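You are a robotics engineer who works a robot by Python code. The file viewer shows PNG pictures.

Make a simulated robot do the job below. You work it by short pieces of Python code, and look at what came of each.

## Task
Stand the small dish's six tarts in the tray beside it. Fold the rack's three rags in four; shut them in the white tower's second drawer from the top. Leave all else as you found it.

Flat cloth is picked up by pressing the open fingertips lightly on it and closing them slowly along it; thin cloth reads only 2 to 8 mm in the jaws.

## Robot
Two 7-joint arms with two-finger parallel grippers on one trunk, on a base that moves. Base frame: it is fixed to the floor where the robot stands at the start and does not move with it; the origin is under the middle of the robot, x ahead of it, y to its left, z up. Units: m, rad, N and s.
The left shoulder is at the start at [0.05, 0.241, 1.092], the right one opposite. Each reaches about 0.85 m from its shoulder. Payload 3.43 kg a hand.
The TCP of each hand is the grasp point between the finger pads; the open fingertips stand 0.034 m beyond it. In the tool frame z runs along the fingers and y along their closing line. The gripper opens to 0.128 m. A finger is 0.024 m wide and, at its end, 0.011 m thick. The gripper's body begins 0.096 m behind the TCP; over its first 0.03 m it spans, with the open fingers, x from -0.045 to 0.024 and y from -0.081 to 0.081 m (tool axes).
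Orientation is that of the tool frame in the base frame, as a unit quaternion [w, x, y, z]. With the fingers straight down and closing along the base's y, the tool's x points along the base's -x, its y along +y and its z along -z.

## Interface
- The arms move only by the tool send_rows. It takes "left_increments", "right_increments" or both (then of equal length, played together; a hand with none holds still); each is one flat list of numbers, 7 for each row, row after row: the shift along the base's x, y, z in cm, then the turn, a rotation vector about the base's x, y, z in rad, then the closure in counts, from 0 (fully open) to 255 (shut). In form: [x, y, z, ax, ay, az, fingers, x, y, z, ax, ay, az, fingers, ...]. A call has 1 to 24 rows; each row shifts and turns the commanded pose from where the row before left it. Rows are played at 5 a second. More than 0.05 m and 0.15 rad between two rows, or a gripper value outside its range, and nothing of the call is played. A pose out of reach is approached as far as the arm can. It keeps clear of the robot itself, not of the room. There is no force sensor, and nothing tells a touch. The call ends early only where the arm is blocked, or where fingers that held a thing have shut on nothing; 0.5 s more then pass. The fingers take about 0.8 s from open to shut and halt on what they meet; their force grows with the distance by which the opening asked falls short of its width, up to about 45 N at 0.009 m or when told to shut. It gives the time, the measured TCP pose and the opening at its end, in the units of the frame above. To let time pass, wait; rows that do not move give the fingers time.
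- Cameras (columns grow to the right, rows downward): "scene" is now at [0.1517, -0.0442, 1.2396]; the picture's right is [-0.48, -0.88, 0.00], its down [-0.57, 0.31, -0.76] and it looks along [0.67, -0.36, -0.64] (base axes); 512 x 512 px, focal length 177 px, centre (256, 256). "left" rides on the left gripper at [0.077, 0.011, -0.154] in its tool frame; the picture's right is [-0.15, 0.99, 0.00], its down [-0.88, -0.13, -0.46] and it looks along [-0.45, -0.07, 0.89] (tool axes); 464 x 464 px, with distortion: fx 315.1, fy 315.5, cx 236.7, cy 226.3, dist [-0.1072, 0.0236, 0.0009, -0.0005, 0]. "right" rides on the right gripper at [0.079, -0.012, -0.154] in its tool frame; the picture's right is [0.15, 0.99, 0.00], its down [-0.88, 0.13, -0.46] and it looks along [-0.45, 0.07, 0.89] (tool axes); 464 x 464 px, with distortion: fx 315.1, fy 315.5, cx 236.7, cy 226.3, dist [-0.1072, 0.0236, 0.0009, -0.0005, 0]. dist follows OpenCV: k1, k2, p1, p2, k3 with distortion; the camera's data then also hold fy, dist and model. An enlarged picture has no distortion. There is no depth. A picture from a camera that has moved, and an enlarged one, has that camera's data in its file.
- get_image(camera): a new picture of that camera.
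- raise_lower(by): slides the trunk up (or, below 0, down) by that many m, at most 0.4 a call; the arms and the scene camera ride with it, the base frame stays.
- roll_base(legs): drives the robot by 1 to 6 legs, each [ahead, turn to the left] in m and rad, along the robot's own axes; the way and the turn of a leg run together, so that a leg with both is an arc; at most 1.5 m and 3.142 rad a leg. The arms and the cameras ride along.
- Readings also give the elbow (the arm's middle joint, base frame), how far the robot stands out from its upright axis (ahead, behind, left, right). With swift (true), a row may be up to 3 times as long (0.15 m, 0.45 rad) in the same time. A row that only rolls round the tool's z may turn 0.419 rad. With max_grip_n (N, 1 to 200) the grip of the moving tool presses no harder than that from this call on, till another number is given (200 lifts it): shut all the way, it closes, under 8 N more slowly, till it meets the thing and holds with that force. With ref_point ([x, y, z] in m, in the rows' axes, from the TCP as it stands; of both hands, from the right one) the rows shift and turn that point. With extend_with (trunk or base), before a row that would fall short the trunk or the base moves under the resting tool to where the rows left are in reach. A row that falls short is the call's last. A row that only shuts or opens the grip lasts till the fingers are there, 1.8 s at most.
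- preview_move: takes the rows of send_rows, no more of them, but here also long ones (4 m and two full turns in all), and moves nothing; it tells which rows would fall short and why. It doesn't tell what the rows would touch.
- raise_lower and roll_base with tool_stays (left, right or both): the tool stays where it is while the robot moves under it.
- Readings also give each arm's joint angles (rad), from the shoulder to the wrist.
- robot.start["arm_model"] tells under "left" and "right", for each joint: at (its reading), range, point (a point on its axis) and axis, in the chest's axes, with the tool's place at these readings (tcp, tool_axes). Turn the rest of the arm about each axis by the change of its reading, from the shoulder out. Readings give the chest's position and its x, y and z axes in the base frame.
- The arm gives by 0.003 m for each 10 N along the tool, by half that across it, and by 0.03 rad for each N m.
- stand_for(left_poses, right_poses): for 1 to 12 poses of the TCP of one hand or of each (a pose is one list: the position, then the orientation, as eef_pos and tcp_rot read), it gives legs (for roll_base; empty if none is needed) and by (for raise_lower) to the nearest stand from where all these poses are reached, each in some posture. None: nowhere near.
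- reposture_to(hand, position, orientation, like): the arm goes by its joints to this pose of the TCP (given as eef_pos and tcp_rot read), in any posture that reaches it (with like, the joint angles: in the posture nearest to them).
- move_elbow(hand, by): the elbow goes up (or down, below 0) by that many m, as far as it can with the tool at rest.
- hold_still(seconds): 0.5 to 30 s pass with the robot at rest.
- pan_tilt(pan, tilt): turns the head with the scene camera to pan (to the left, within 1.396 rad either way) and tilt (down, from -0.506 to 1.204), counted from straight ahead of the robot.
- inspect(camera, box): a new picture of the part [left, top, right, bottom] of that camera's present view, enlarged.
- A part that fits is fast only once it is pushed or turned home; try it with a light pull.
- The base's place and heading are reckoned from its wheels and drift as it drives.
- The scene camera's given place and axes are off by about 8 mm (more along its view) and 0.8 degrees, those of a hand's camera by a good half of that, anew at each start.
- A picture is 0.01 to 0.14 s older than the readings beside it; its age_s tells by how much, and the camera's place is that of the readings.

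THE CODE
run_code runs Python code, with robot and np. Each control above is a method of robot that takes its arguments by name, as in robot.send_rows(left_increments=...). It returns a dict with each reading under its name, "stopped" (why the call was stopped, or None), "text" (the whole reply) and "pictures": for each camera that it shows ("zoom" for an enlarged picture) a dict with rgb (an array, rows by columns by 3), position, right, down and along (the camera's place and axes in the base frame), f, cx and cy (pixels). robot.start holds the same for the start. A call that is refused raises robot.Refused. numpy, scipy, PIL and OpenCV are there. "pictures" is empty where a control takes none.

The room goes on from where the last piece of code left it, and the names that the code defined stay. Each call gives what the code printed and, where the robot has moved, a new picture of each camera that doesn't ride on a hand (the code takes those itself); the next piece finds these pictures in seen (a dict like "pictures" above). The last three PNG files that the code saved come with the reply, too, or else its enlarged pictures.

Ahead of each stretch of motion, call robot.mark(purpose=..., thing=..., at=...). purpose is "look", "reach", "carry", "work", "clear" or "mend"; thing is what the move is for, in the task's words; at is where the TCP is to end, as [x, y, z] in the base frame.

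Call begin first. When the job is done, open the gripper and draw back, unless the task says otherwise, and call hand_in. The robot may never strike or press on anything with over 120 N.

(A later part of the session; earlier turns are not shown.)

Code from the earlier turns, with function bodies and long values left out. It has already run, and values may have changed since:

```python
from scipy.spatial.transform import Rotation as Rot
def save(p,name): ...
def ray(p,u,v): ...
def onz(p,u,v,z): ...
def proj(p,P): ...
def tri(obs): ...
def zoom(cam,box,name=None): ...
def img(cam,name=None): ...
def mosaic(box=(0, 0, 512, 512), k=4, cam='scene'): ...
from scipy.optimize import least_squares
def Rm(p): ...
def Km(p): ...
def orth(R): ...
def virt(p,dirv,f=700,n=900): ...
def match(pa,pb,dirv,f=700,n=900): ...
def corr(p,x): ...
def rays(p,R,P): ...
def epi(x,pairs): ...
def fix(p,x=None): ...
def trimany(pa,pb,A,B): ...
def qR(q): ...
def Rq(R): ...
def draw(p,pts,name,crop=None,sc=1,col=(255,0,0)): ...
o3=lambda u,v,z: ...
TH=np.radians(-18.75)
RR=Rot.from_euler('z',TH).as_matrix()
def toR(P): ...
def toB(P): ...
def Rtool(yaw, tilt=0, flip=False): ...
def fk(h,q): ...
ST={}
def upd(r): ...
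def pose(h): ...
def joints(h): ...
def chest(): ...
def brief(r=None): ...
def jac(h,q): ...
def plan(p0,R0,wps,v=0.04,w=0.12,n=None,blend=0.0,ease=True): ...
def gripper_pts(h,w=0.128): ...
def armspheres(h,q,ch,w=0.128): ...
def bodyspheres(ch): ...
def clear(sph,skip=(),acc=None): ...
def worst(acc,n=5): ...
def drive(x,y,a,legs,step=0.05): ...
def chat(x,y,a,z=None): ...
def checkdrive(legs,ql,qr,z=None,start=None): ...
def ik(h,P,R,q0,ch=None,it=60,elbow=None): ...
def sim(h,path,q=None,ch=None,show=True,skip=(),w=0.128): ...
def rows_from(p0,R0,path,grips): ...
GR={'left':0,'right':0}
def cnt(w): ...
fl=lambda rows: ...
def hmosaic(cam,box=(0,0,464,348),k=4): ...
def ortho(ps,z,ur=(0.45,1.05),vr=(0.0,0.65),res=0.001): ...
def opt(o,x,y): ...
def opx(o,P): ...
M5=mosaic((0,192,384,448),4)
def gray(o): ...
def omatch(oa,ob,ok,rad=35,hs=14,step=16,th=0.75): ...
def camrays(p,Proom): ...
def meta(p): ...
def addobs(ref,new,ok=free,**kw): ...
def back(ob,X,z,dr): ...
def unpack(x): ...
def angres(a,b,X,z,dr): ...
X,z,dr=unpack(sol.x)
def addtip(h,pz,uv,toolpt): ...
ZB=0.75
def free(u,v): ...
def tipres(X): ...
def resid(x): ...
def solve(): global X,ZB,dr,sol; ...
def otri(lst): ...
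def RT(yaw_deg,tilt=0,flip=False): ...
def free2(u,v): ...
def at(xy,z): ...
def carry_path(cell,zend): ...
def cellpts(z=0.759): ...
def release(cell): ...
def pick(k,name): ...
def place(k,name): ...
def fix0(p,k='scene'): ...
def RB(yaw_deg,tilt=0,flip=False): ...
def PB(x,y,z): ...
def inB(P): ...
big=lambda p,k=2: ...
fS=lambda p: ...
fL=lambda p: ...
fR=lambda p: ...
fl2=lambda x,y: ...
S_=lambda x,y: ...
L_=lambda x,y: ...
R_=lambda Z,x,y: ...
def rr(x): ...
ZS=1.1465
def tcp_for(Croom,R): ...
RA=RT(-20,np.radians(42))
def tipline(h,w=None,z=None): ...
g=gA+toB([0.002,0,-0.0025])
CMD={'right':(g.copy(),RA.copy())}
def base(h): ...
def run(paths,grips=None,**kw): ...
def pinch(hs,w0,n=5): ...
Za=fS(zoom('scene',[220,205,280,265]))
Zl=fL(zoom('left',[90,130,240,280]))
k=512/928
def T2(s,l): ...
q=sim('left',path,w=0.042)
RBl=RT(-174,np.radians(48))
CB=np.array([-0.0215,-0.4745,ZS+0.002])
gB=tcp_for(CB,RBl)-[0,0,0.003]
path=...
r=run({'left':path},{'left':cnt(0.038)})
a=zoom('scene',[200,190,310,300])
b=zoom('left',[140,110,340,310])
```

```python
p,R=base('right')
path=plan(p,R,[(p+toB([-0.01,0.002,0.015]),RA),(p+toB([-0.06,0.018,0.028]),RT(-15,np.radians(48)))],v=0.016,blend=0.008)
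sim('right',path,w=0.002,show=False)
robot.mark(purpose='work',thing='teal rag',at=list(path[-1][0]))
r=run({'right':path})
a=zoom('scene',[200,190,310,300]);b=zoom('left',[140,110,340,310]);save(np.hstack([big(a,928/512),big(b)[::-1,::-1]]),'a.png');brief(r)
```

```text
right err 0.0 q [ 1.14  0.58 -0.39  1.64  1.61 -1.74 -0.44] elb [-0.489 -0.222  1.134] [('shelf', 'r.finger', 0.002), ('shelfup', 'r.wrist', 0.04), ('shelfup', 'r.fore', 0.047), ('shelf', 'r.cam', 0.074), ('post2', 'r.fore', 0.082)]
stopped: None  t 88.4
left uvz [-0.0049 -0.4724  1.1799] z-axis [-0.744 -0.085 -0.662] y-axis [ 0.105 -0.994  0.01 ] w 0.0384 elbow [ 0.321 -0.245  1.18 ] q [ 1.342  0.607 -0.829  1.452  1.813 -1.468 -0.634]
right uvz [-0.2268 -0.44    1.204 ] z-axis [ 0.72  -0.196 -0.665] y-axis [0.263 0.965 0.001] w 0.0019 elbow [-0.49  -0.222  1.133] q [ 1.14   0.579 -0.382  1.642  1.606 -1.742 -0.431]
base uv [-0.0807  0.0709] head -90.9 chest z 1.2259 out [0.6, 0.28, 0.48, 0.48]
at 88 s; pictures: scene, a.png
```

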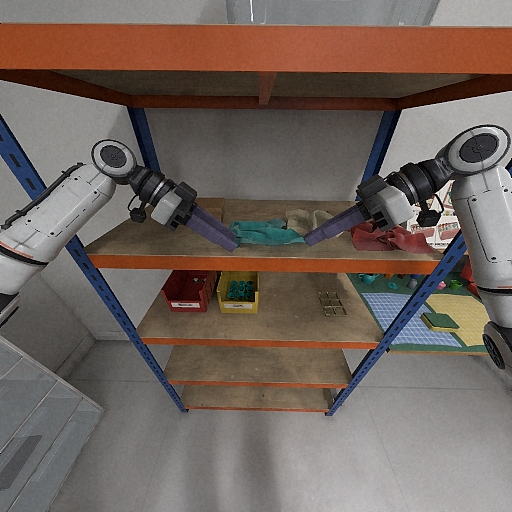

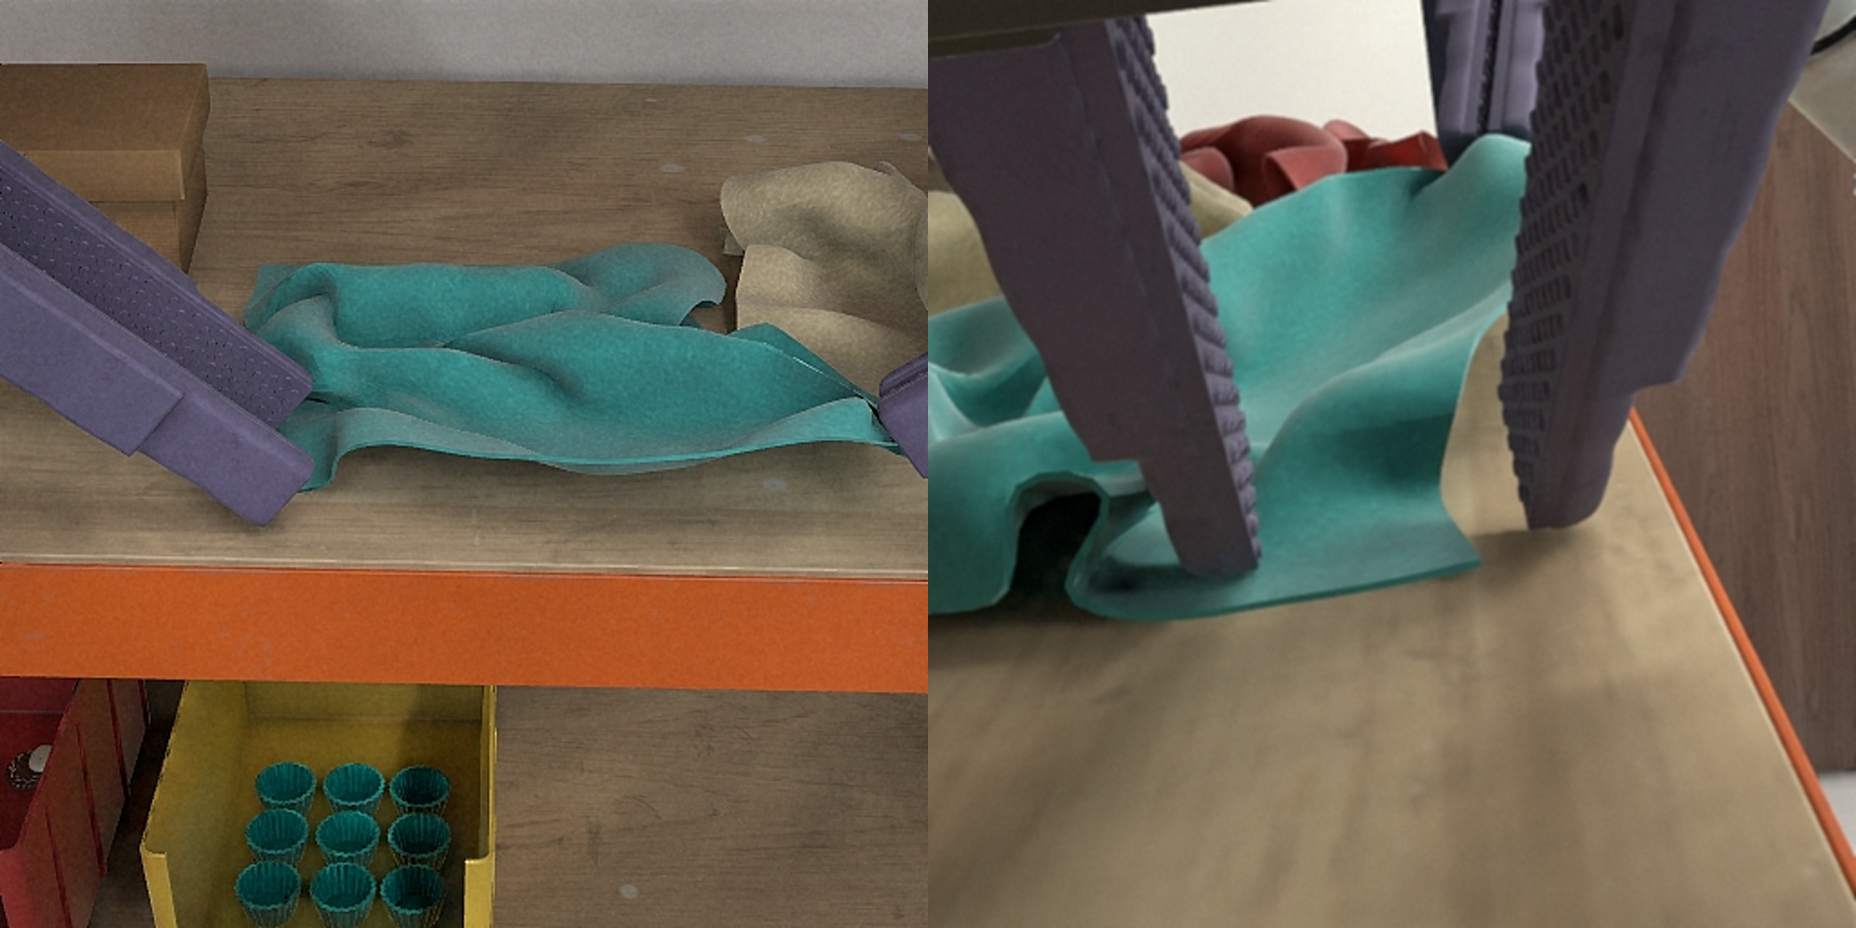

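```python
robot.mark(purpose='reach',thing='teal rag',at=list(base('left')[0]))
r=pinch(['left'],0.038)
a=zoom('scene',[200,190,310,300]);b=zoom('left',[140,110,340,310]);save(np.hstack([big(a,928/512),big(b)[::-1,::-1]]),'a.png');brief(r)
```

```text
left off by mm [-0.3 -0.3  4.2]
stopped: None  t 90.6
left uvz [-0.0049 -0.473   1.1801] z-axis [-0.745 -0.084 -0.662] y-axis [ 0.109 -0.994  0.004] w 0.0007 elbow [ 0.321 -0.245  1.18 ] q [ 1.344  0.606 -0.829  1.45   1.813 -1.47  -0.628]
right uvz [-0.2267 -0.4401  1.2038] z-axis [ 0.72  -0.195 -0.666] y-axis [0.263 0.965 0.001] w 0.0019 elbow [-0.49  -0.222  1.133] q [ 1.14   0.579 -0.384  1.642  1.604 -1.742 -0.431]
base uv [-0.0808  0.0709] head -90.9 chest z 1.2259 out [0.6, 0.28, 0.48, 0.48]
at 91 s; pictures: scene, a.png
```

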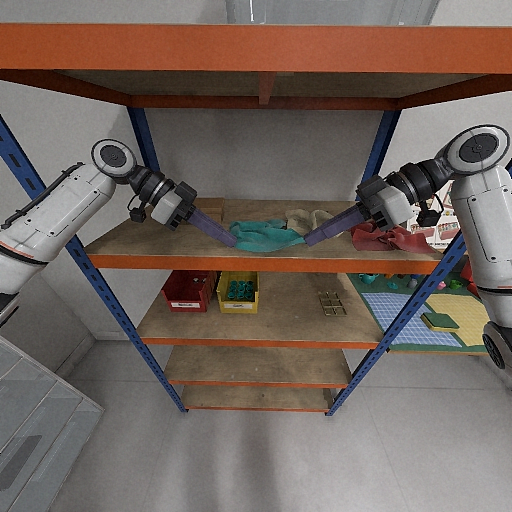

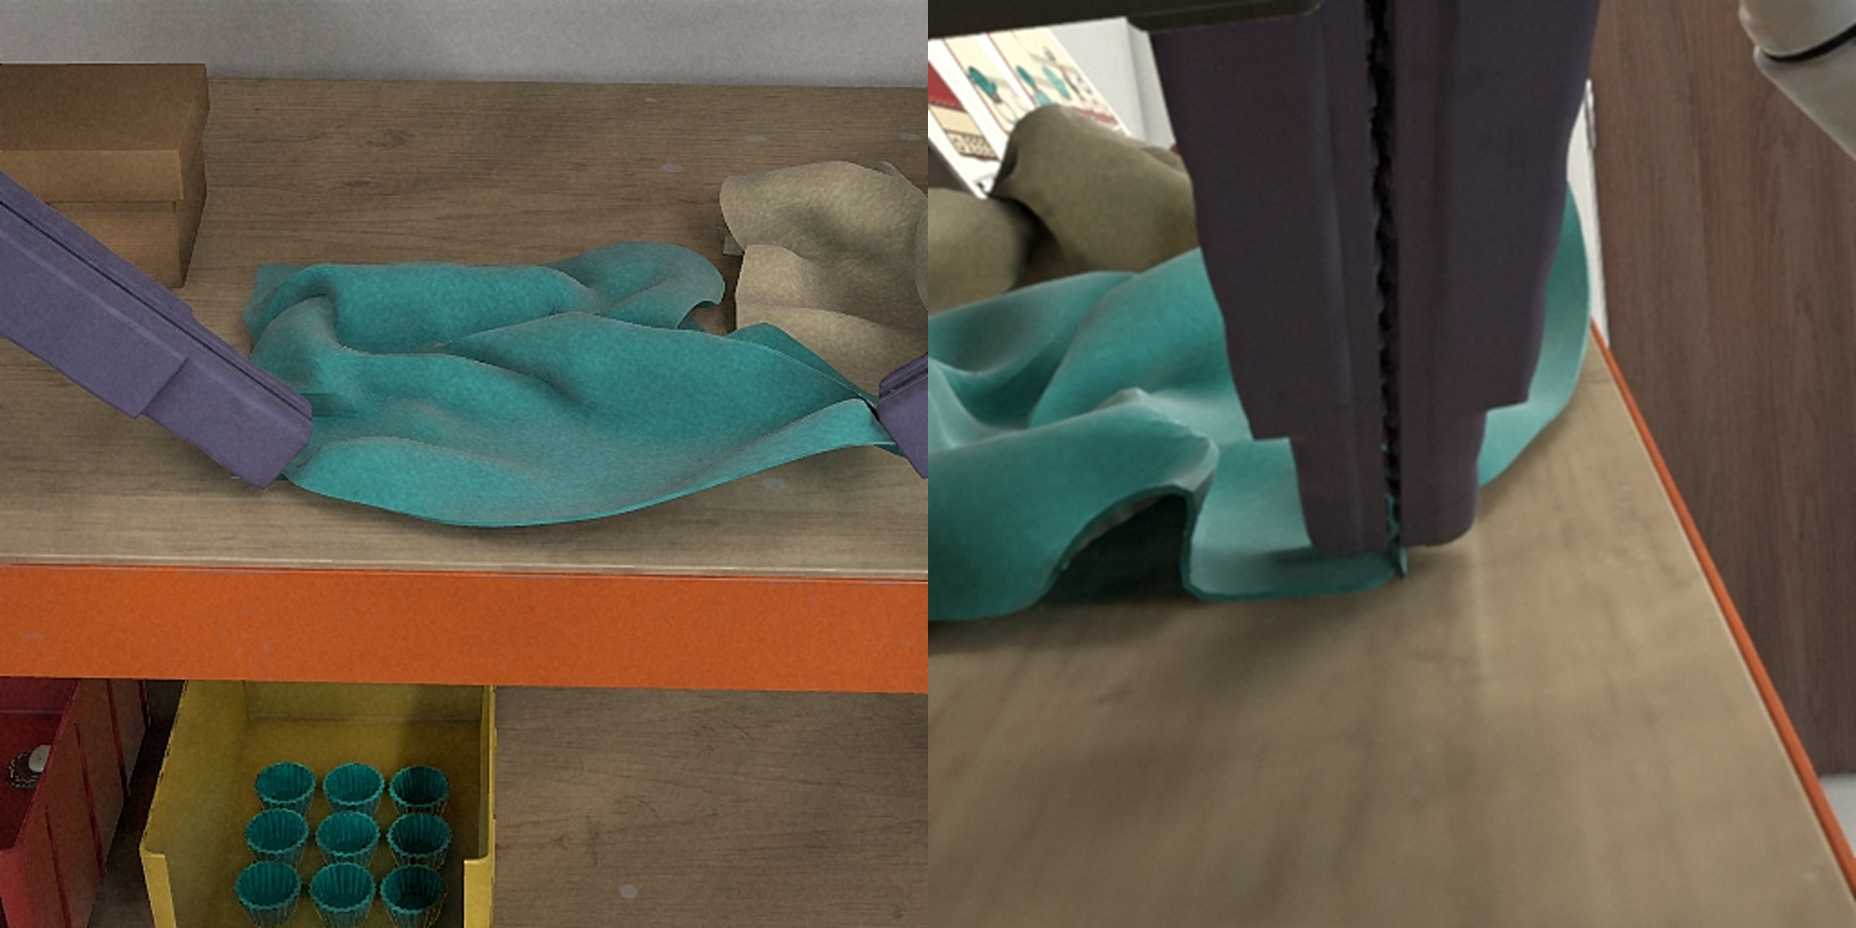

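```python
def hold_pt(h,cmd=True):
    p,R=base(h) if cmd else pose(h);return toR(p+R@np.array([0.009,0,0.031]))
def tcp_hold(Hroom,R): return toB(Hroom)-R@np.array([0.009,0,0.031])
print(hold_pt('left'),hold_pt('right'))
R1l=RT(-168,np.radians(50));R1r=RT(-12,np.radians(50))
HL=hold_pt('left');HR=hold_pt('right')
pL=plan(*base('left'),[(tcp_hold(HL+[0,0.004,0.025],RBl),RBl),(tcp_hold([-0.005,-0.40,1.215],R1l),R1l)],v=0.02,blend=0.01)
pR=plan(*base('right'),[(tcp_hold([-0.208,-0.40,1.215],R1r),R1r)],n=len(pL))
sim('left',pL,w=0.002,show=False);sim('right',pR,w=0.002,show=False)
robot.mark(purpose='carry',thing='teal rag',at=list(pL[-1][0]))
r=run({'left':pL,'right':pR})
a=zoom('scene',[170,160,330,320]);b=zoom('left',[140,110,340,310]);save(np.hstack([big(a,928/512),big(b)[::-1,::-1]]),'a.png');brief(r)
```

```text
[-0.0215 -0.4745  1.1485] [-0.2098 -0.4446  1.1766]
left err 0.0 q [ 1.38  0.78 -0.74  1.79  1.88 -1.45 -0.3 ] elb [ 0.365 -0.214  1.197] [('shelf', 'l.finger', 0.007), ('shelfup', 'l.wrist', 0.029), ('shelfup', 'l.fore', 0.036), ('post', 'l.fore', 0.05), ('tartbox', 'l.body', 0.055)]
right err 0.0 q [ 1.17  0.6  -0.32  1.74  1.72 -1.79 -0.34] elb [-0.496 -0.221  1.143] [('shelf', 'r.finger', 0.029), ('shelfup', 'r.wrist', 0.038), ('shelfup', 'r.fore', 0.045), ('shelf', 'r.cam', 0.081), ('post2', 'r.fore', 0.083)]
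stopped: None  t 92.5
left uvz [ 0.0124 -0.3967  1.2416] z-axis [-0.748 -0.155 -0.646] y-axis [ 0.204 -0.979 -0.001] w 0.0003 elbow [ 0.364 -0.216  1.196] q [ 1.374  0.773 -0.724  1.791  1.874 -1.466 -0.295]
right uvz [-0.2258 -0.3965  1.2411] z-axis [ 0.754 -0.164 -0.636] y-axis [0.212 0.977 0.   ] w 0.0019 elbow [-0.507 -0.214  1.148] q [ 1.18   0.648 -0.367  1.745  1.756 -1.738 -0.346]
base uv [-0.0807  0.0708] head -90.9 chest z 1.2268 out [0.52, 0.28, 0.52, 0.5]
at 92 s; pictures: scene, a.png
```

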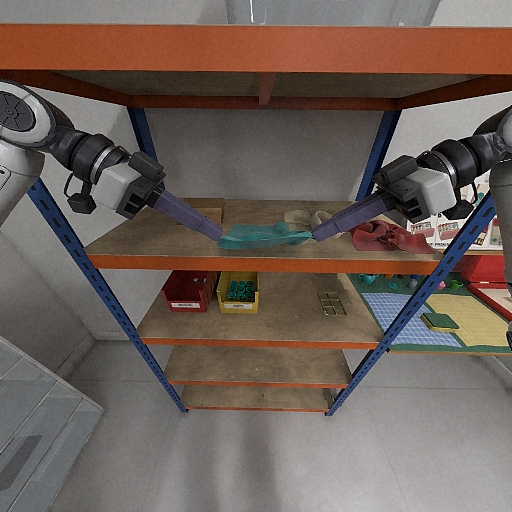

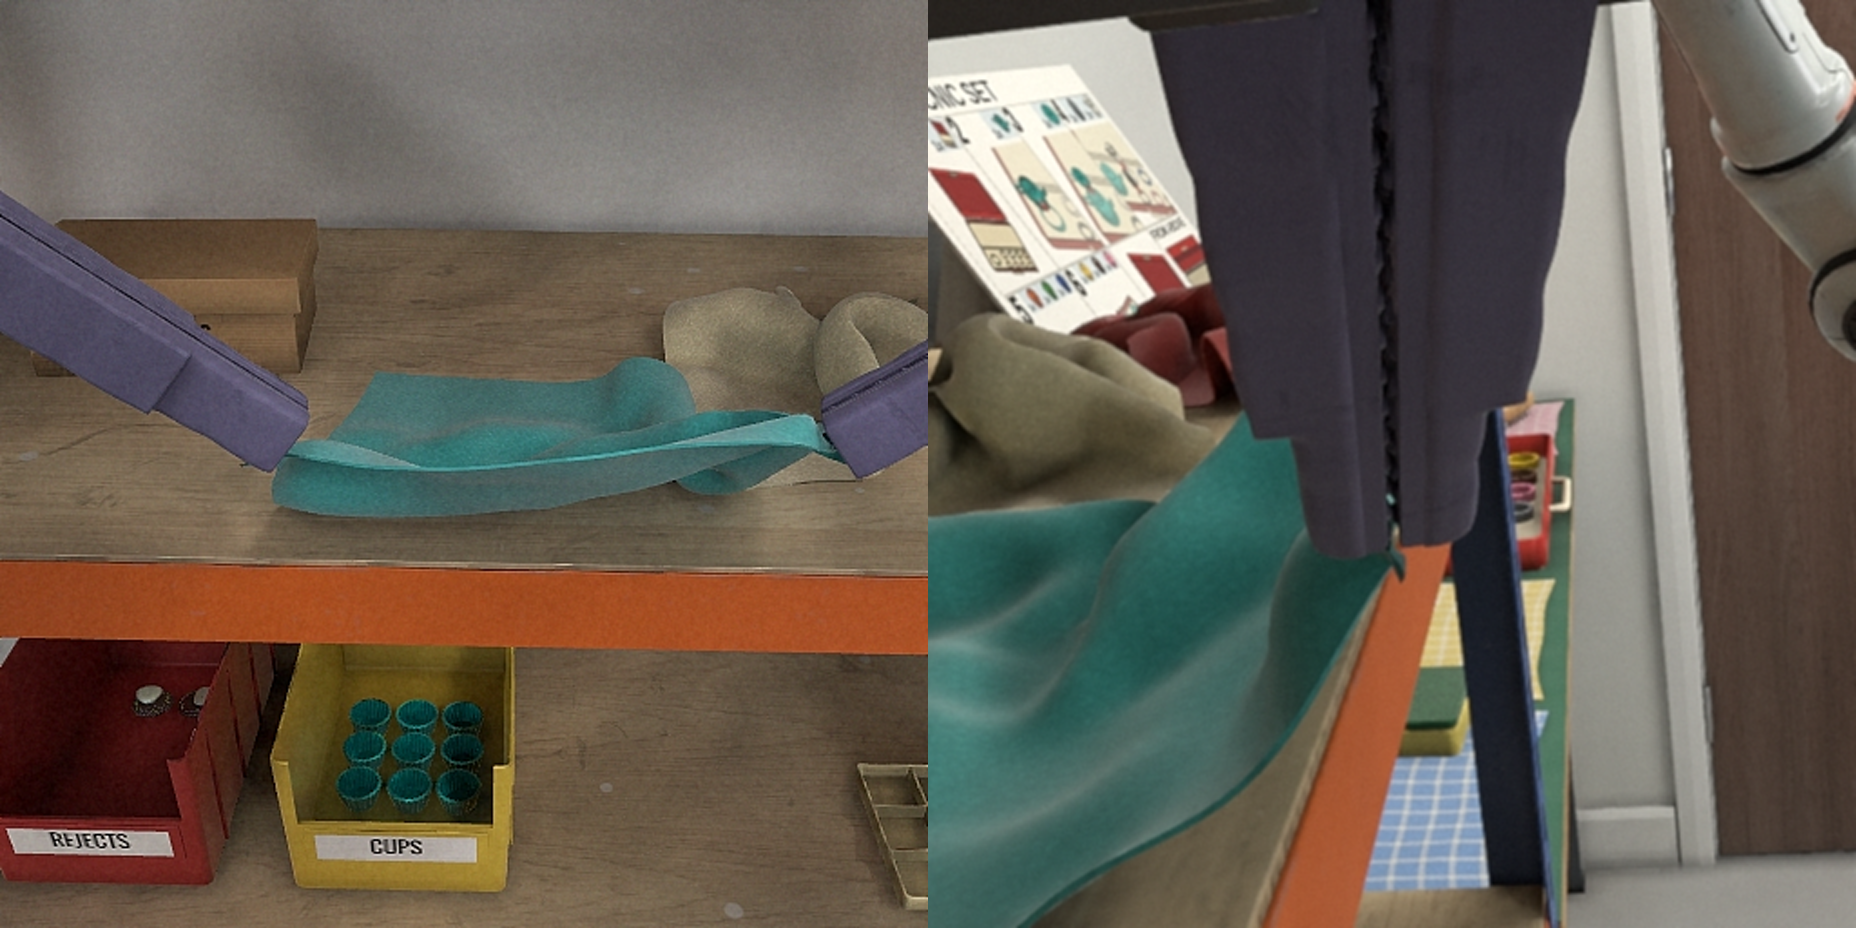

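```python
robot.mark(purpose='carry',thing='teal rag',at=list(toB([0.02,-0.17,1.08])))
r=upd(robot.roll_base(legs=[[-0.11,0]]));CMD.clear()
def holdB(x,y,z): return toR(PB(x,y,z))
Cl=RB(-70,np.radians(40));Cr=RB(70,np.radians(40))
def both(wl,wr,v=0.03,w=0.12,blend=0.02,ease=True,show=False):
    pL=plan(*base('left'),[(tcp_hold(H,R),R) for H,R in wl],v=v,w=w,blend=blend,ease=ease);pR=plan(*base('right'),[(tcp_hold(H,R),R) for H,R in wr],v=v,w=w,blend=blend,ease=ease)
    n=max(len(pL),len(pR))
    pL=plan(*base('left'),[(tcp_hold(H,R),R) for H,R in wl],v=v,w=10,blend=blend,n=n,ease=ease);pR=plan(*base('right'),[(tcp_hold(H,R),R) for H,R in wr],v=v,w=10,blend=blend,n=n,ease=ease)
    d=[np.linalg.norm(a[0]+a[1]@[0.009,0,0.031]-b[0]-b[1]@[0.009,0,0.031]) for a,b in zip(pL,pR)];print('rows',n,'span',round(min(d),4),round(max(d),4))
    sim('left',pL,w=0.002,show=show);sim('right',pR,w=0.002,show=show);return {'left':pL,'right':pR}
print(inB(toB(hold_pt('left'))),inB(toB(hold_pt('right'))))
P=both([(holdB(0.38,0.092,1.20),RB(-75,np.radians(48))),(holdB(0.35,0.103,1.06),Cl)],[(holdB(0.38,-0.112,1.20),RB(75,np.radians(48))),(holdB(0.35,-0.103,1.06),Cr)],v=0.025,blend=0.03)
```

```text
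[0.4638 0.0798 1.2163] [ 0.4665 -0.123   1.2161]
rows 10 span 0.203 0.206
left err 0.0 q [ 1.02  1.13 -0.78  2.42  1.64 -1.23 -0.01] elb [ 0.434 -0.001  1.164] [('shelfup', 'l.body', 0.135), ('shelfup', 'l.wrist', 0.155), ('shelf', 'l.finger', 0.155), ('shelfup', 'l.fore', 0.162), ('shelf', 'l.body', 0.17)]
right err 0.0 q [ 0.71  0.84 -0.39  2.42  1.52 -1.56  0.01] elb [-0.549 -0.011  1.08 ] [('shelfup', 'r.body', 0.136), ('shelf', 'r.finger', 0.155), ('shelfup', 'r.wrist', 0.156), ('shelfup', 'r.fore', 0.163), ('shelf', 'r.body', 0.169)]
at 94 s; pictures: scene
```

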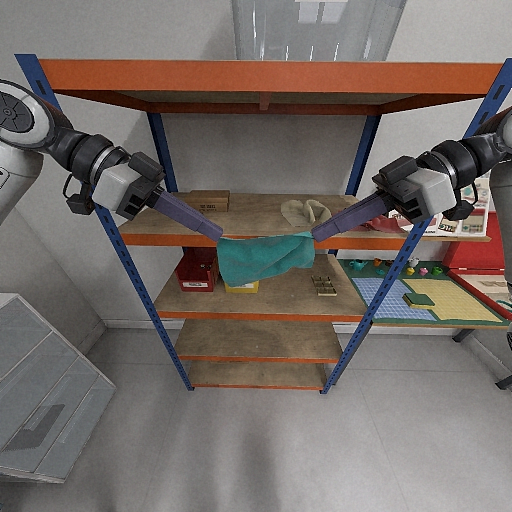

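```python
a=zoom('scene',[195,170,355,330]);save(big(a,1.8),'a.png');l=img('left');r_=img('right');save(np.hstack([big(l)[::-1,::-1],big(r_)[::-1,::-1]]),'b.png');brief()
```

```text
left uvz [ 0.0144 -0.2796  1.2432] z-axis [-0.746 -0.169 -0.644] y-axis [ 0.214 -0.977  0.008] w 0.0003 elbow [ 0.367 -0.1    1.196] q [ 1.374  0.777 -0.724  1.799  1.868 -1.459 -0.284]
right uvz [-0.2236 -0.2799  1.2427] z-axis [ 0.754 -0.167 -0.635] y-axis [ 0.213  0.977 -0.004] w 0.0019 elbow [-0.505 -0.102  1.148] q [ 1.178  0.649 -0.365  1.749  1.754 -1.737 -0.344]
base uv [-0.0772  0.1811] head -90.7 chest z 1.2269 out [0.52, 0.28, 0.52, 0.5]
at 97 s; pictures: a.png, b.png
```

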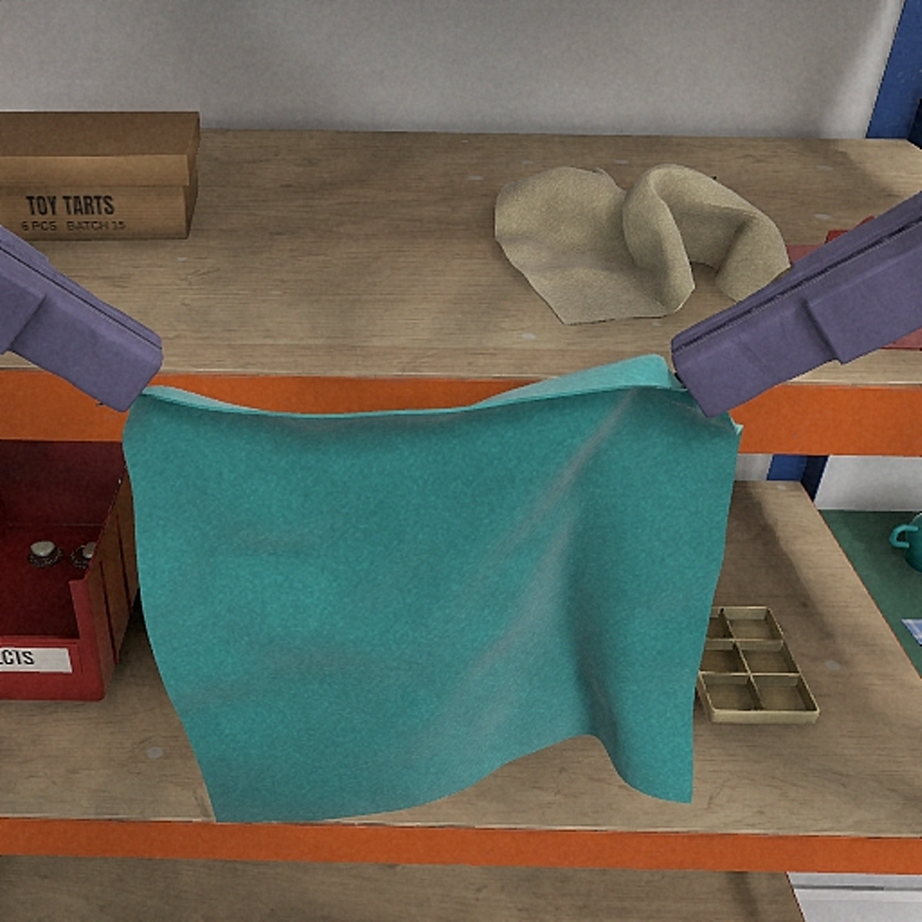

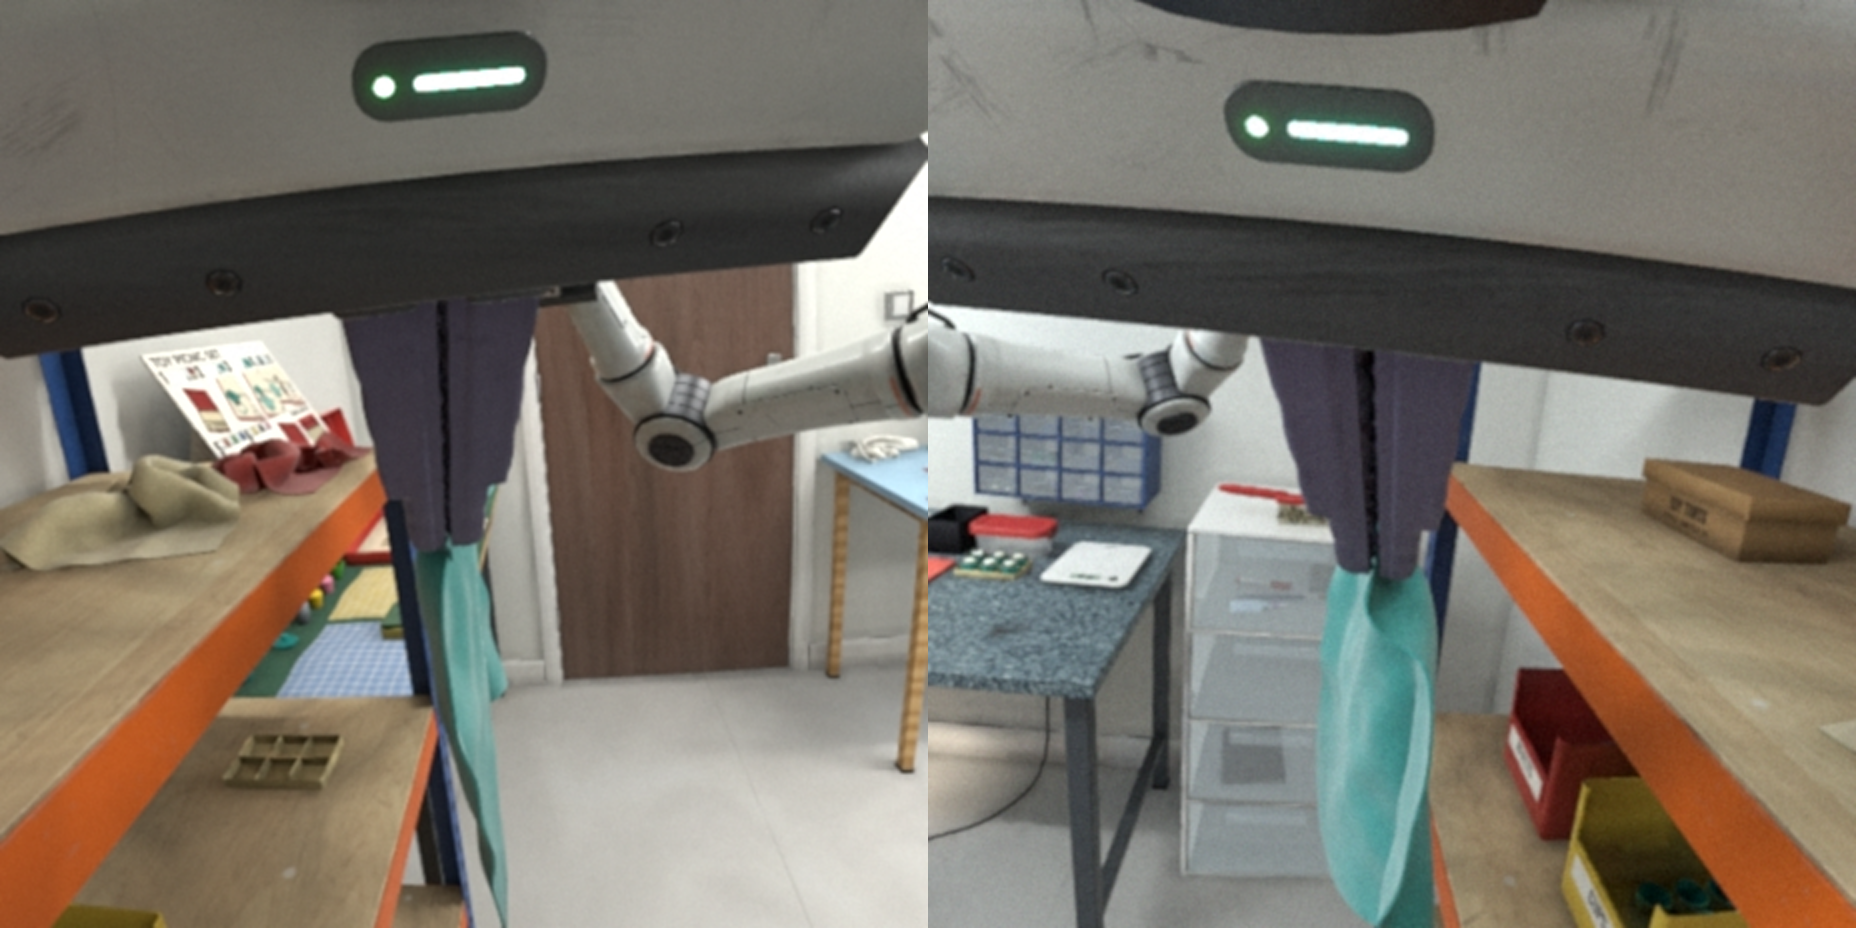

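```python
def onplane(p,u,v,P0,n):
    o,d=ray(p,u,v);return o+d*((np.array(P0)-o)@n)/(d@n)
af=fS(a);n_=PB(1,0,0)-PB(0,0,0);P0=toB(hold_pt('left',False))
for nm,uv in [('TL',(97,404)),('TL side',(124,440)),('TR',(741,428)),('BL',(217,822)),('BR',(691,802)),('wave',(592,735))]:
    print(nm,inB(onplane(af,uv[0]/1.8,uv[1]/1.8,P0,n_)))
P_,e=tri([(af,691/1.8,802/1.8),(fR(r_),*fl2(1378-928,925))]);print(inB(P_),e)
```

```text
TL [0.4638 0.0872 1.2112]
TL side [0.4638 0.0795 1.1969]
TR [ 0.4638 -0.1342  1.2063]
BL [0.4638 0.0602 0.9884]
BR [ 0.4638 -0.1561  1.01  ]
wave [ 0.4638 -0.1053  1.0524]
[ 0.466  -0.1354  1.0477] [0.027953988465259365, 0.027953988465259257]
at 97 s; pictures: none, as the robot has not moved
```

```python
Cl=RB(-70,np.radians(36));Cr=RB(70,np.radians(33))
P=both([(holdB(0.38,0.095,1.14),RB(-74,np.radians(44))),(holdB(0.335,0.104,0.94),Cl)],[(holdB(0.38,-0.111,1.14),RB(74,np.radians(42))),(holdB(0.335,-0.104,0.94),Cr)],v=0.035,blend=0.04)
ql=sim('left',P['left'],show=False);qr=sim('right',P['right'],show=False)
legs=[[0,1.583],[0.16,0]]
checkdrive(legs,ql,qr)
```

```text
rows 11 span 0.2032 0.208
left err 0.0 q [ 0.76  1.14 -0.98  2.44  1.27 -1.07 -0.05] elb [0.434 0.022 1.129] [('shelfup', 'l.body', 0.141), ('shelf', 'l.finger', 0.152), ('shelfup', 'l.wrist', 0.156), ('shelfup', 'l.fore', 0.163), ('shelf', 'l.body', 0.164)]
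right err 0.0 q [ 0.45  0.87 -0.58  2.43  1.18 -1.45 -0.09] elb [-0.551  0.035  1.046] [('shelfup', 'r.body', 0.141), ('shelf', 'r.finger', 0.151), ('shelfup', 'r.wrist', 0.157), ('shelf', 'r.body', 0.163), ('shelfup', 'r.fore', 0.164)]
left err 0.0 q [ 0.76  1.14 -0.98  2.44  1.27 -1.07 -0.05] elb [0.434 0.022 1.129] [('shelf', 'l.finger', 0.097), ('shelfup', 'l.body', 0.141), ('shelfup', 'l.wrist', 0.156), ('shelfup', 'l.fore', 0.163), ('shelf', 'l.body', 0.164)]
right err 0.0 q [ 0.45  0.87 -0.58  2.43  1.18 -1.45 -0.09] elb [-0.551  0.035  1.046] [('shelf', 'r.finger', 0.097), ('shelfup', 'r.body', 0.141), ('shelfup', 'r.wrist', 0.157), ('shelf', 'r.body', 0.163), ('shelfup', 'r.fore', 0.164)]
end [0.0828 0.1811] 0.01428009922199479 [('shelf', 'r.fore', 0.067), ('shelf', 'r.upper', 0.067), ('post', 'r.fore', 0.096), ('post', 'r.upper', 0.096), ('heater', 'l.body', 0.149)]
at 97 s; pictures: none, as the robot has not moved
```

```python
robot.mark(purpose='carry',thing='teal rag',at=list(toB([0.415,0.285,0.965])))
r=run(P)
r=upd(robot.roll_base(legs=[[0,1.583],[0.15,0]]));CMD.clear()
r=upd(robot.pan_tilt(pan=0,tilt=1.0));brief(r)
M9=mosaic((128,128,384,384),4);save(M9,'a.png');l=img('left');r_=img('right');save(np.hstack([big(l)[::-1,::-1],big(r_)[::-1,::-1]]),'b.png')
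```

```text
left off by mm [ 0.2 -3.1 -1.8]
right off by mm [-0.1 -2.5 -1.9]
stopped: None  t 106.7
left uvz [0.4077 0.3019 0.9685] z-axis [ 0.2   -0.55  -0.811] y-axis [ 0.938  0.347 -0.004] w 0.0003 elbow [0.228 0.7   1.129] q [ 0.759  1.134 -0.984  2.435  1.265 -1.07  -0.044]
right uvz [0.409  0.0746 0.9693] z-axis [ 0.183  0.512 -0.839] y-axis [-0.94   0.34   0.003] w 0.0019 elbow [ 0.229 -0.286  1.046] q [ 0.449  0.867 -0.583  2.428  1.182 -1.442 -0.098]
base uv [0.0695 0.1854] head 0.3 chest z 1.2269 out [0.39, 0.28, 0.58, 0.54]
at 108 s; pictures: scene, a.png, b.png
```

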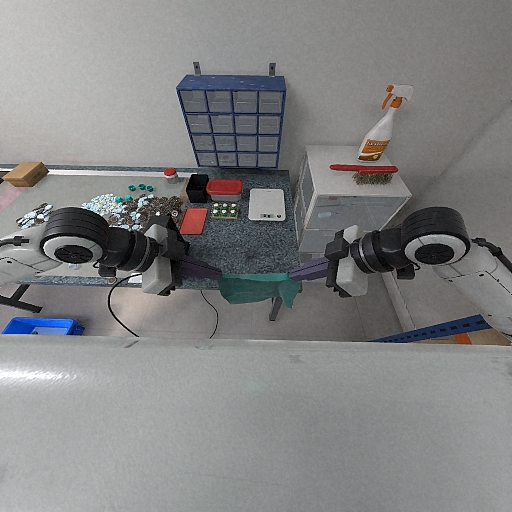

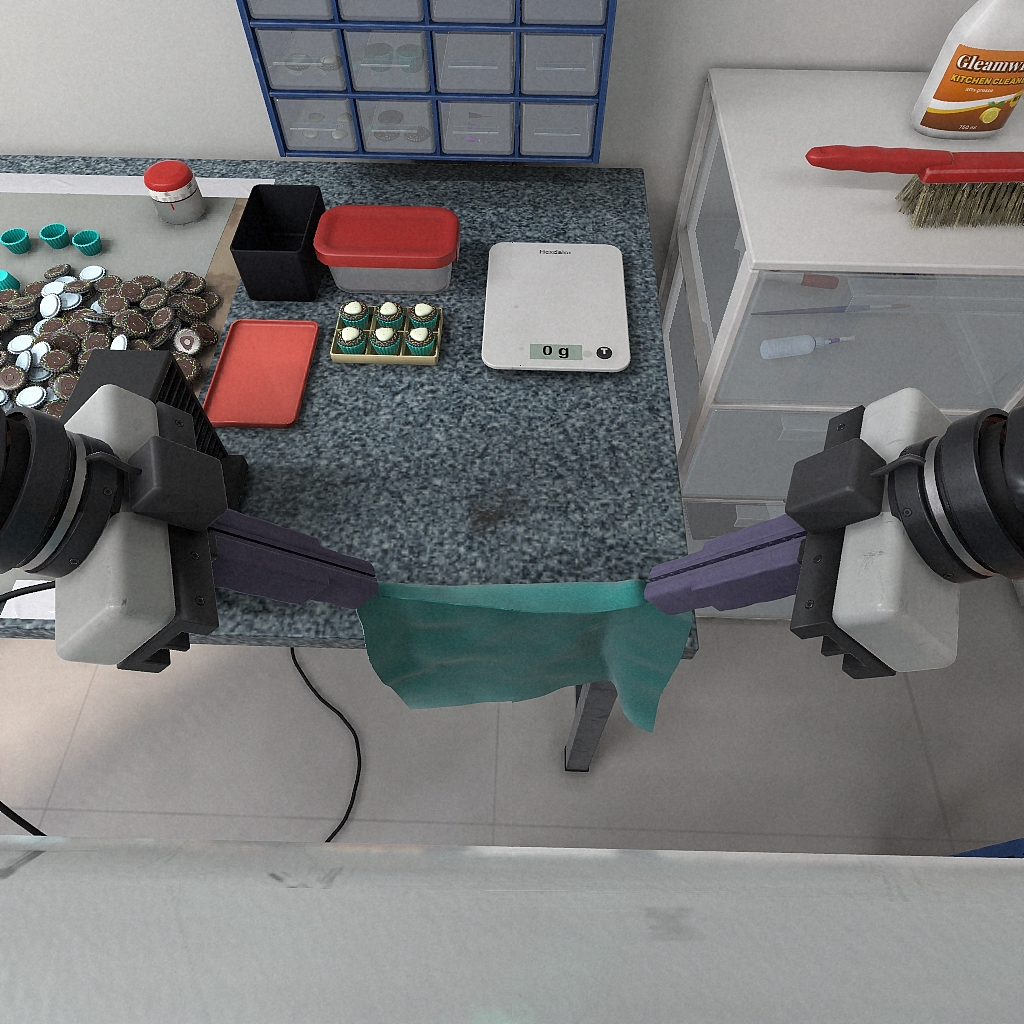

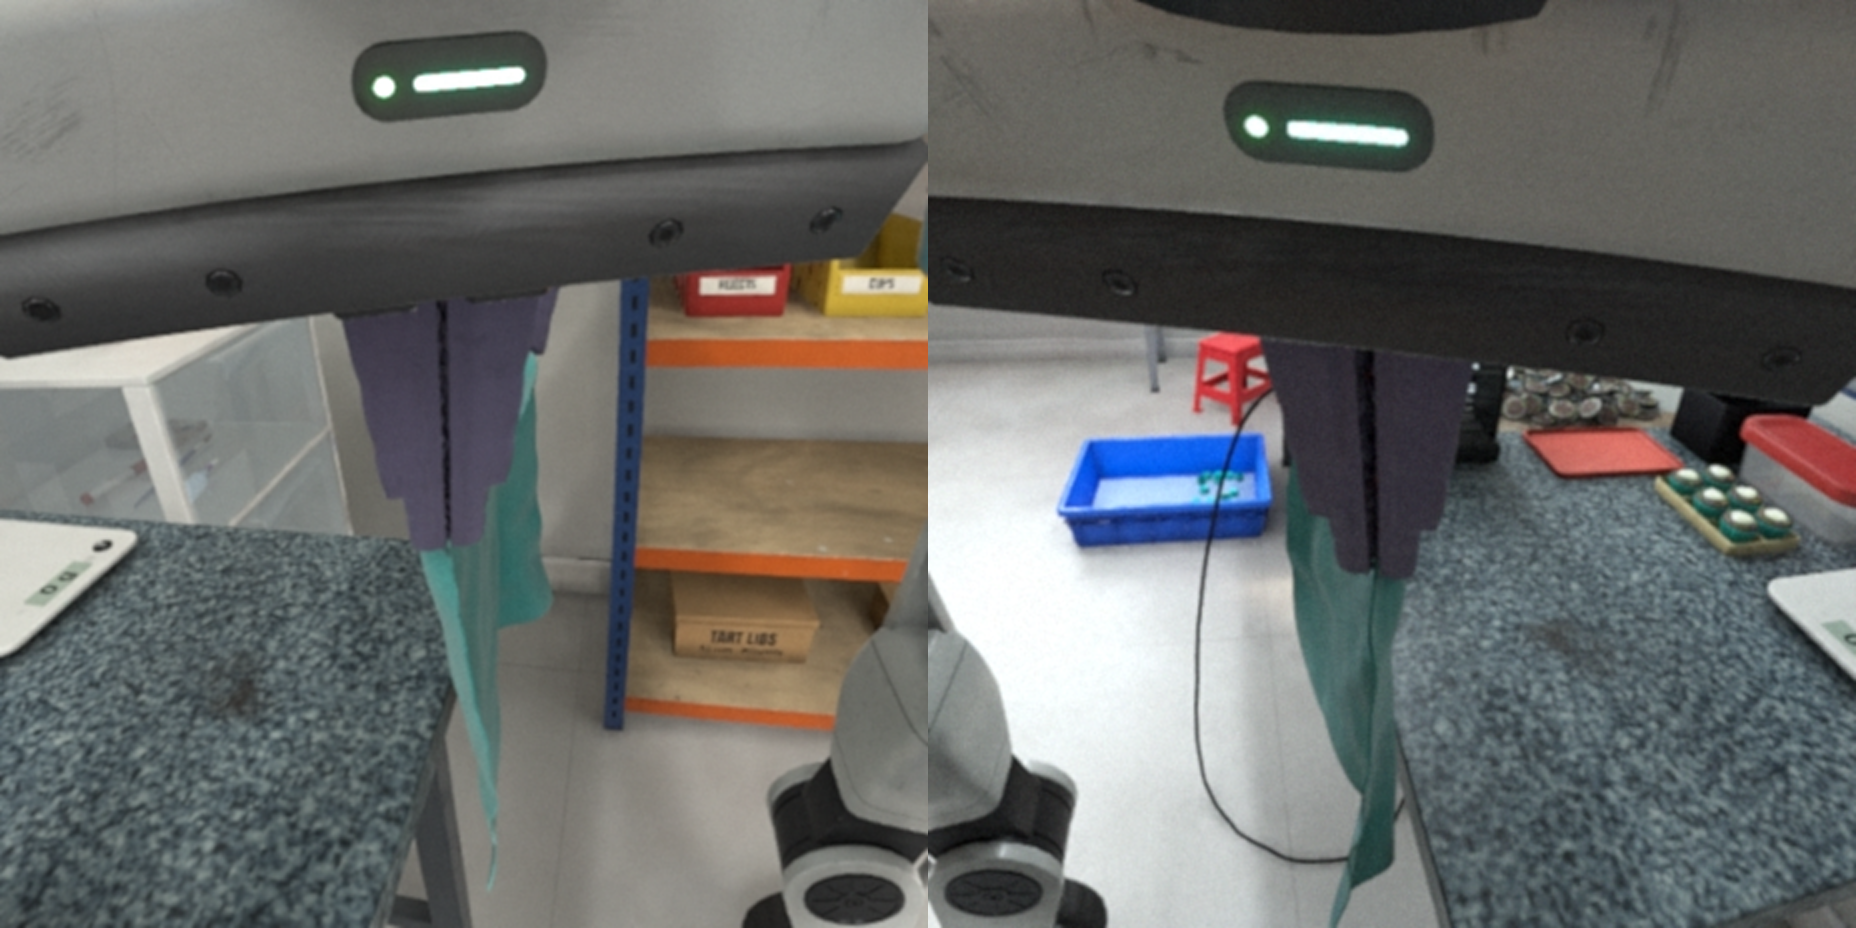

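```python
print([k for k in robot.get_image(camera='left').keys()])
T0=np.zeros(3)
def toR(P): return (np.array(P,float)-T0)@RR
def toB(P): return np.array(P,float)@RR.T+T0
def vR(d): return np.array(d,float)@RR
def vB(d): return np.array(d,float)@RR.T
def brief(r=None):
    if r is not None: print('stopped:',r.get('stopped'),' t',r.get('time'))
    for h in('left','right'):
        p,R=pose(h);print(h,'tcp',toR(p),'hold',hold_pt(h,False),'z-axis',vR(R[:,2]).round(3),'y-axis',vR(R[:,1]).round(3),'w',ST[h+'_width'],'elbow',toR(ST[h+'_elbow']).round(3),'q',joints(h).round(2))
    x,y,a=ST['robot x, y, heading'];print('base uv',toR([x,y,0])[:2],'head',round(np.degrees(a-TH),1),'chest z',ST['chest position'][2],'out',ST['stands out'])
def run(paths,grips=None,**kw):
    grips=grips or {};n=max(len(p) for p in paths.values());rows={}
    for h,path in paths.items():
        path=list(path)+[path[-1]]*(n-len(path))
        g=grips.get(h,GR[h]);g=[g]*n if np.isscalar(g) else list(g)+[g[-1]]*(n-len(g))
        rows[h]=rows_from(*base(h),path,g);GR[h]=g[-1]
    for i in range(0,n,24):
        r=upd(robot.send_rows(**{h+'_increments':fl(rows[h][i:i+24]) for h in rows},**kw))
        if r['stopped']: print('STOPPED',r['stopped']);break
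    for h,path in paths.items():
        CMD[h]=(np.array(path[-1][0]),np.array(path[-1][1]));d=vR(pose(h)[0]-CMD[h][0])
        if np.linalg.norm(d)>0.0012: print(h,'off by mm',(d*1000).round(1))
    return r
OREF=ortho([fS(M5)],ZB)     # reference top view, in the room frame as it stood at the tarts
def relocate(ps,ok,ref=None,**kw):
    global T0,TH,RR
    ref=OREF if ref is None else ref
    for rep in range(2):
        o=ortho(ps,ref['z'],ref['ur'],ref['vr'],ref['res']);A,B=omatch(ref,o,ok,**kw)
        f=least_squares(lambda x:((A[:,:2]@np.array([[np.cos(x[2]),np.sin(x[2])],[-np.sin(x[2]),np.cos(x[2])]])+x[:2]-B[:,:2])/0.0005).ravel(),np.zeros(3),loss='cauchy');x=f.x
        print('relocate',len(A),'mean shift mm',((B-A).mean(0)*1000).round(1),'turn deg',round(np.degrees(x[2]),2),'res mm',round(np.median(abs(f.fun))*0.5,2))
        T0=toB([x[0],x[1],0]);TH=TH+x[2];RR=Rot.from_euler('z',TH).as_matrix()
F9=fS(M9)
relocate(F9,lambda u,v:0.55<u<0.76 and 0.04<v<0.39)
TR9=hmosaic('right',(0,0,232,348));TL9=hmosaic('left',(232,0,464,348))
for h,T in(('right',TR9),('left',TL9)):
    Tf=[fix(t,X[h]) for t in T];o=ortho(Tf,ZB);A,B=omatch(OREF,o,lambda u,v:0.48<u<0.76 and 0.04<v<0.39,th=0.7);print(h,len(A),(B-A).mean(0)*1000,(B-A).std(0)*1000)
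    if h=='right': AR,dR_=A,camrays(Tf[0],B)
brief()
```

```text
['stopped', 'text', 'taken', 'pictures']
relocate 284 mean shift mm [ 0.5 -3.8  0. ] turn deg -0.16 res mm 0.05
relocate 284 mean shift mm [-0.  0.  0.] turn deg 0.0 res mm 0.04
right 342 [1.3167 0.0691 0.    ] [1.9444 2.1942 0.    ]
left 326 [1.9231 1.2603 0.    ] [5.4953 5.3952 0.    ]
left tcp [0.4069 0.305  0.9685] hold [0.4106 0.2948 0.9381] z-axis [ 0.201 -0.55  -0.811] y-axis [ 0.937  0.349 -0.004] w 0.0003 elbow [0.226 0.703 1.129] q [ 0.76  1.13 -0.98  2.44  1.26 -1.07 -0.04]
right tcp [0.4088 0.0778 0.9693] hold [0.4119 0.0866 0.9384] z-axis [ 0.182  0.513 -0.839] y-axis [-0.941  0.338  0.003] w 0.0019 elbow [ 0.23  -0.283  1.046] q [ 0.45  0.87 -0.58  2.43  1.18 -1.44 -0.1 ]
base uv [0.069  0.1876] head 0.5 chest z 1.2269 out [0.39, 0.28, 0.58, 0.54]
at 109 s; pictures: 260_zoom.png, 261_zoom.png, 262_zoom.png
```

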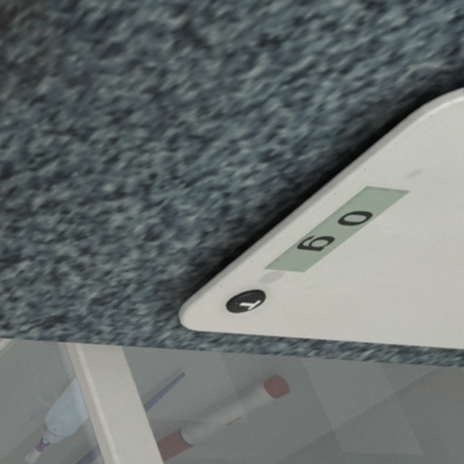

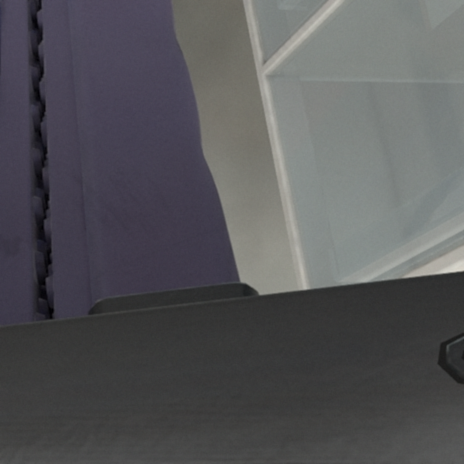

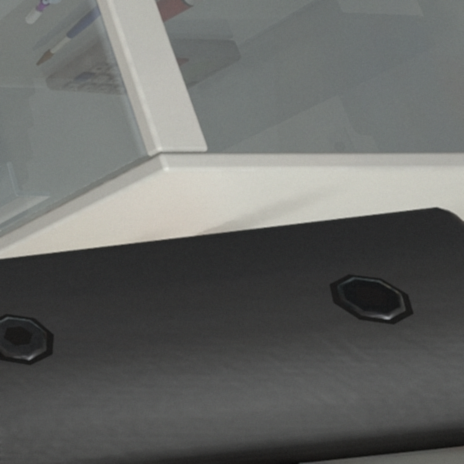

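```python
Cl=RT(-70,np.radians(34));Cr=RT(70,np.radians(33))
VL,VR=0.279,0.071
way=[(0.45,0.875),(0.53,0.845),(0.655,0.825)]
P=both([([u,VL,z],Cl) for u,z in way],[([u,VR,z],Cr) for u,z in way],v=0.02,blend=0.025)
```

```text
rows 16 span 0.208 0.2082
left err 0.0 q [ 0.95  0.52 -1.08  1.25  1.4  -1.07 -0.72] elb [0.35  0.568 1.072] [('heater', 'l.cam', 0.035), ('bench', 'l.finger', 0.075), ('heater', 'l.wrist', 0.088), ('heater', 'l.body', 0.093), ('heater', 'l.fore', 0.095)]
right err 0.0 q [ 0.77  0.46 -0.72  1.27  1.19 -1.27 -0.8 ] elb [ 0.333 -0.178  1.035] [('bench', 'r.finger', 0.075), ('shelf', 'r.fore', 0.096), ('shelf', 'r.upper', 0.096), ('post', 'r.fore', 0.108), ('post', 'r.upper', 0.108)]
at 109 s; pictures: none, as the robot has not moved
```

```python
robot.mark(purpose='work',thing='teal rag (fold)',at=list(P['left'][-1][0]))
r=run(P);brief(r)
def look(name='a.png',box=(196,196,326,326),k=1.8):
    a=fS(zoom('scene',box));save(big(a,k),name);return a
def hands(name='b.png'):
    l=fL(img('left'));r_=fR(img('right'));save(np.hstack([big(l)[::-1,::-1],big(r_)[::-1,::-1]]),name);return l,r_
a=look();l,r_=hands()
```

```text
stopped: None  t 112.7
left tcp [0.6512 0.288  0.8557] hold [0.6546 0.2787 0.825 ] z-axis [ 0.191 -0.526 -0.829] y-axis [0.94  0.341 0.   ] w 0.0003 elbow [0.349 0.567 1.069] q [ 0.93  0.51 -1.05  1.25  1.39 -1.08 -0.73]
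right tcp [0.6519 0.0631 0.856 ] hold [0.6552 0.072  0.8251] z-axis [ 0.189  0.513 -0.837] y-axis [-0.939  0.343 -0.002] w 0.0019 elbow [ 0.333 -0.179  1.035] q [ 0.78  0.46 -0.72  1.27  1.19 -1.26 -0.8 ]
base uv [0.069  0.1876] head 0.5 chest z 1.2269 out [0.63, 0.28, 0.45, 0.44]
at 113 s; pictures: scene, a.png, b.png
```

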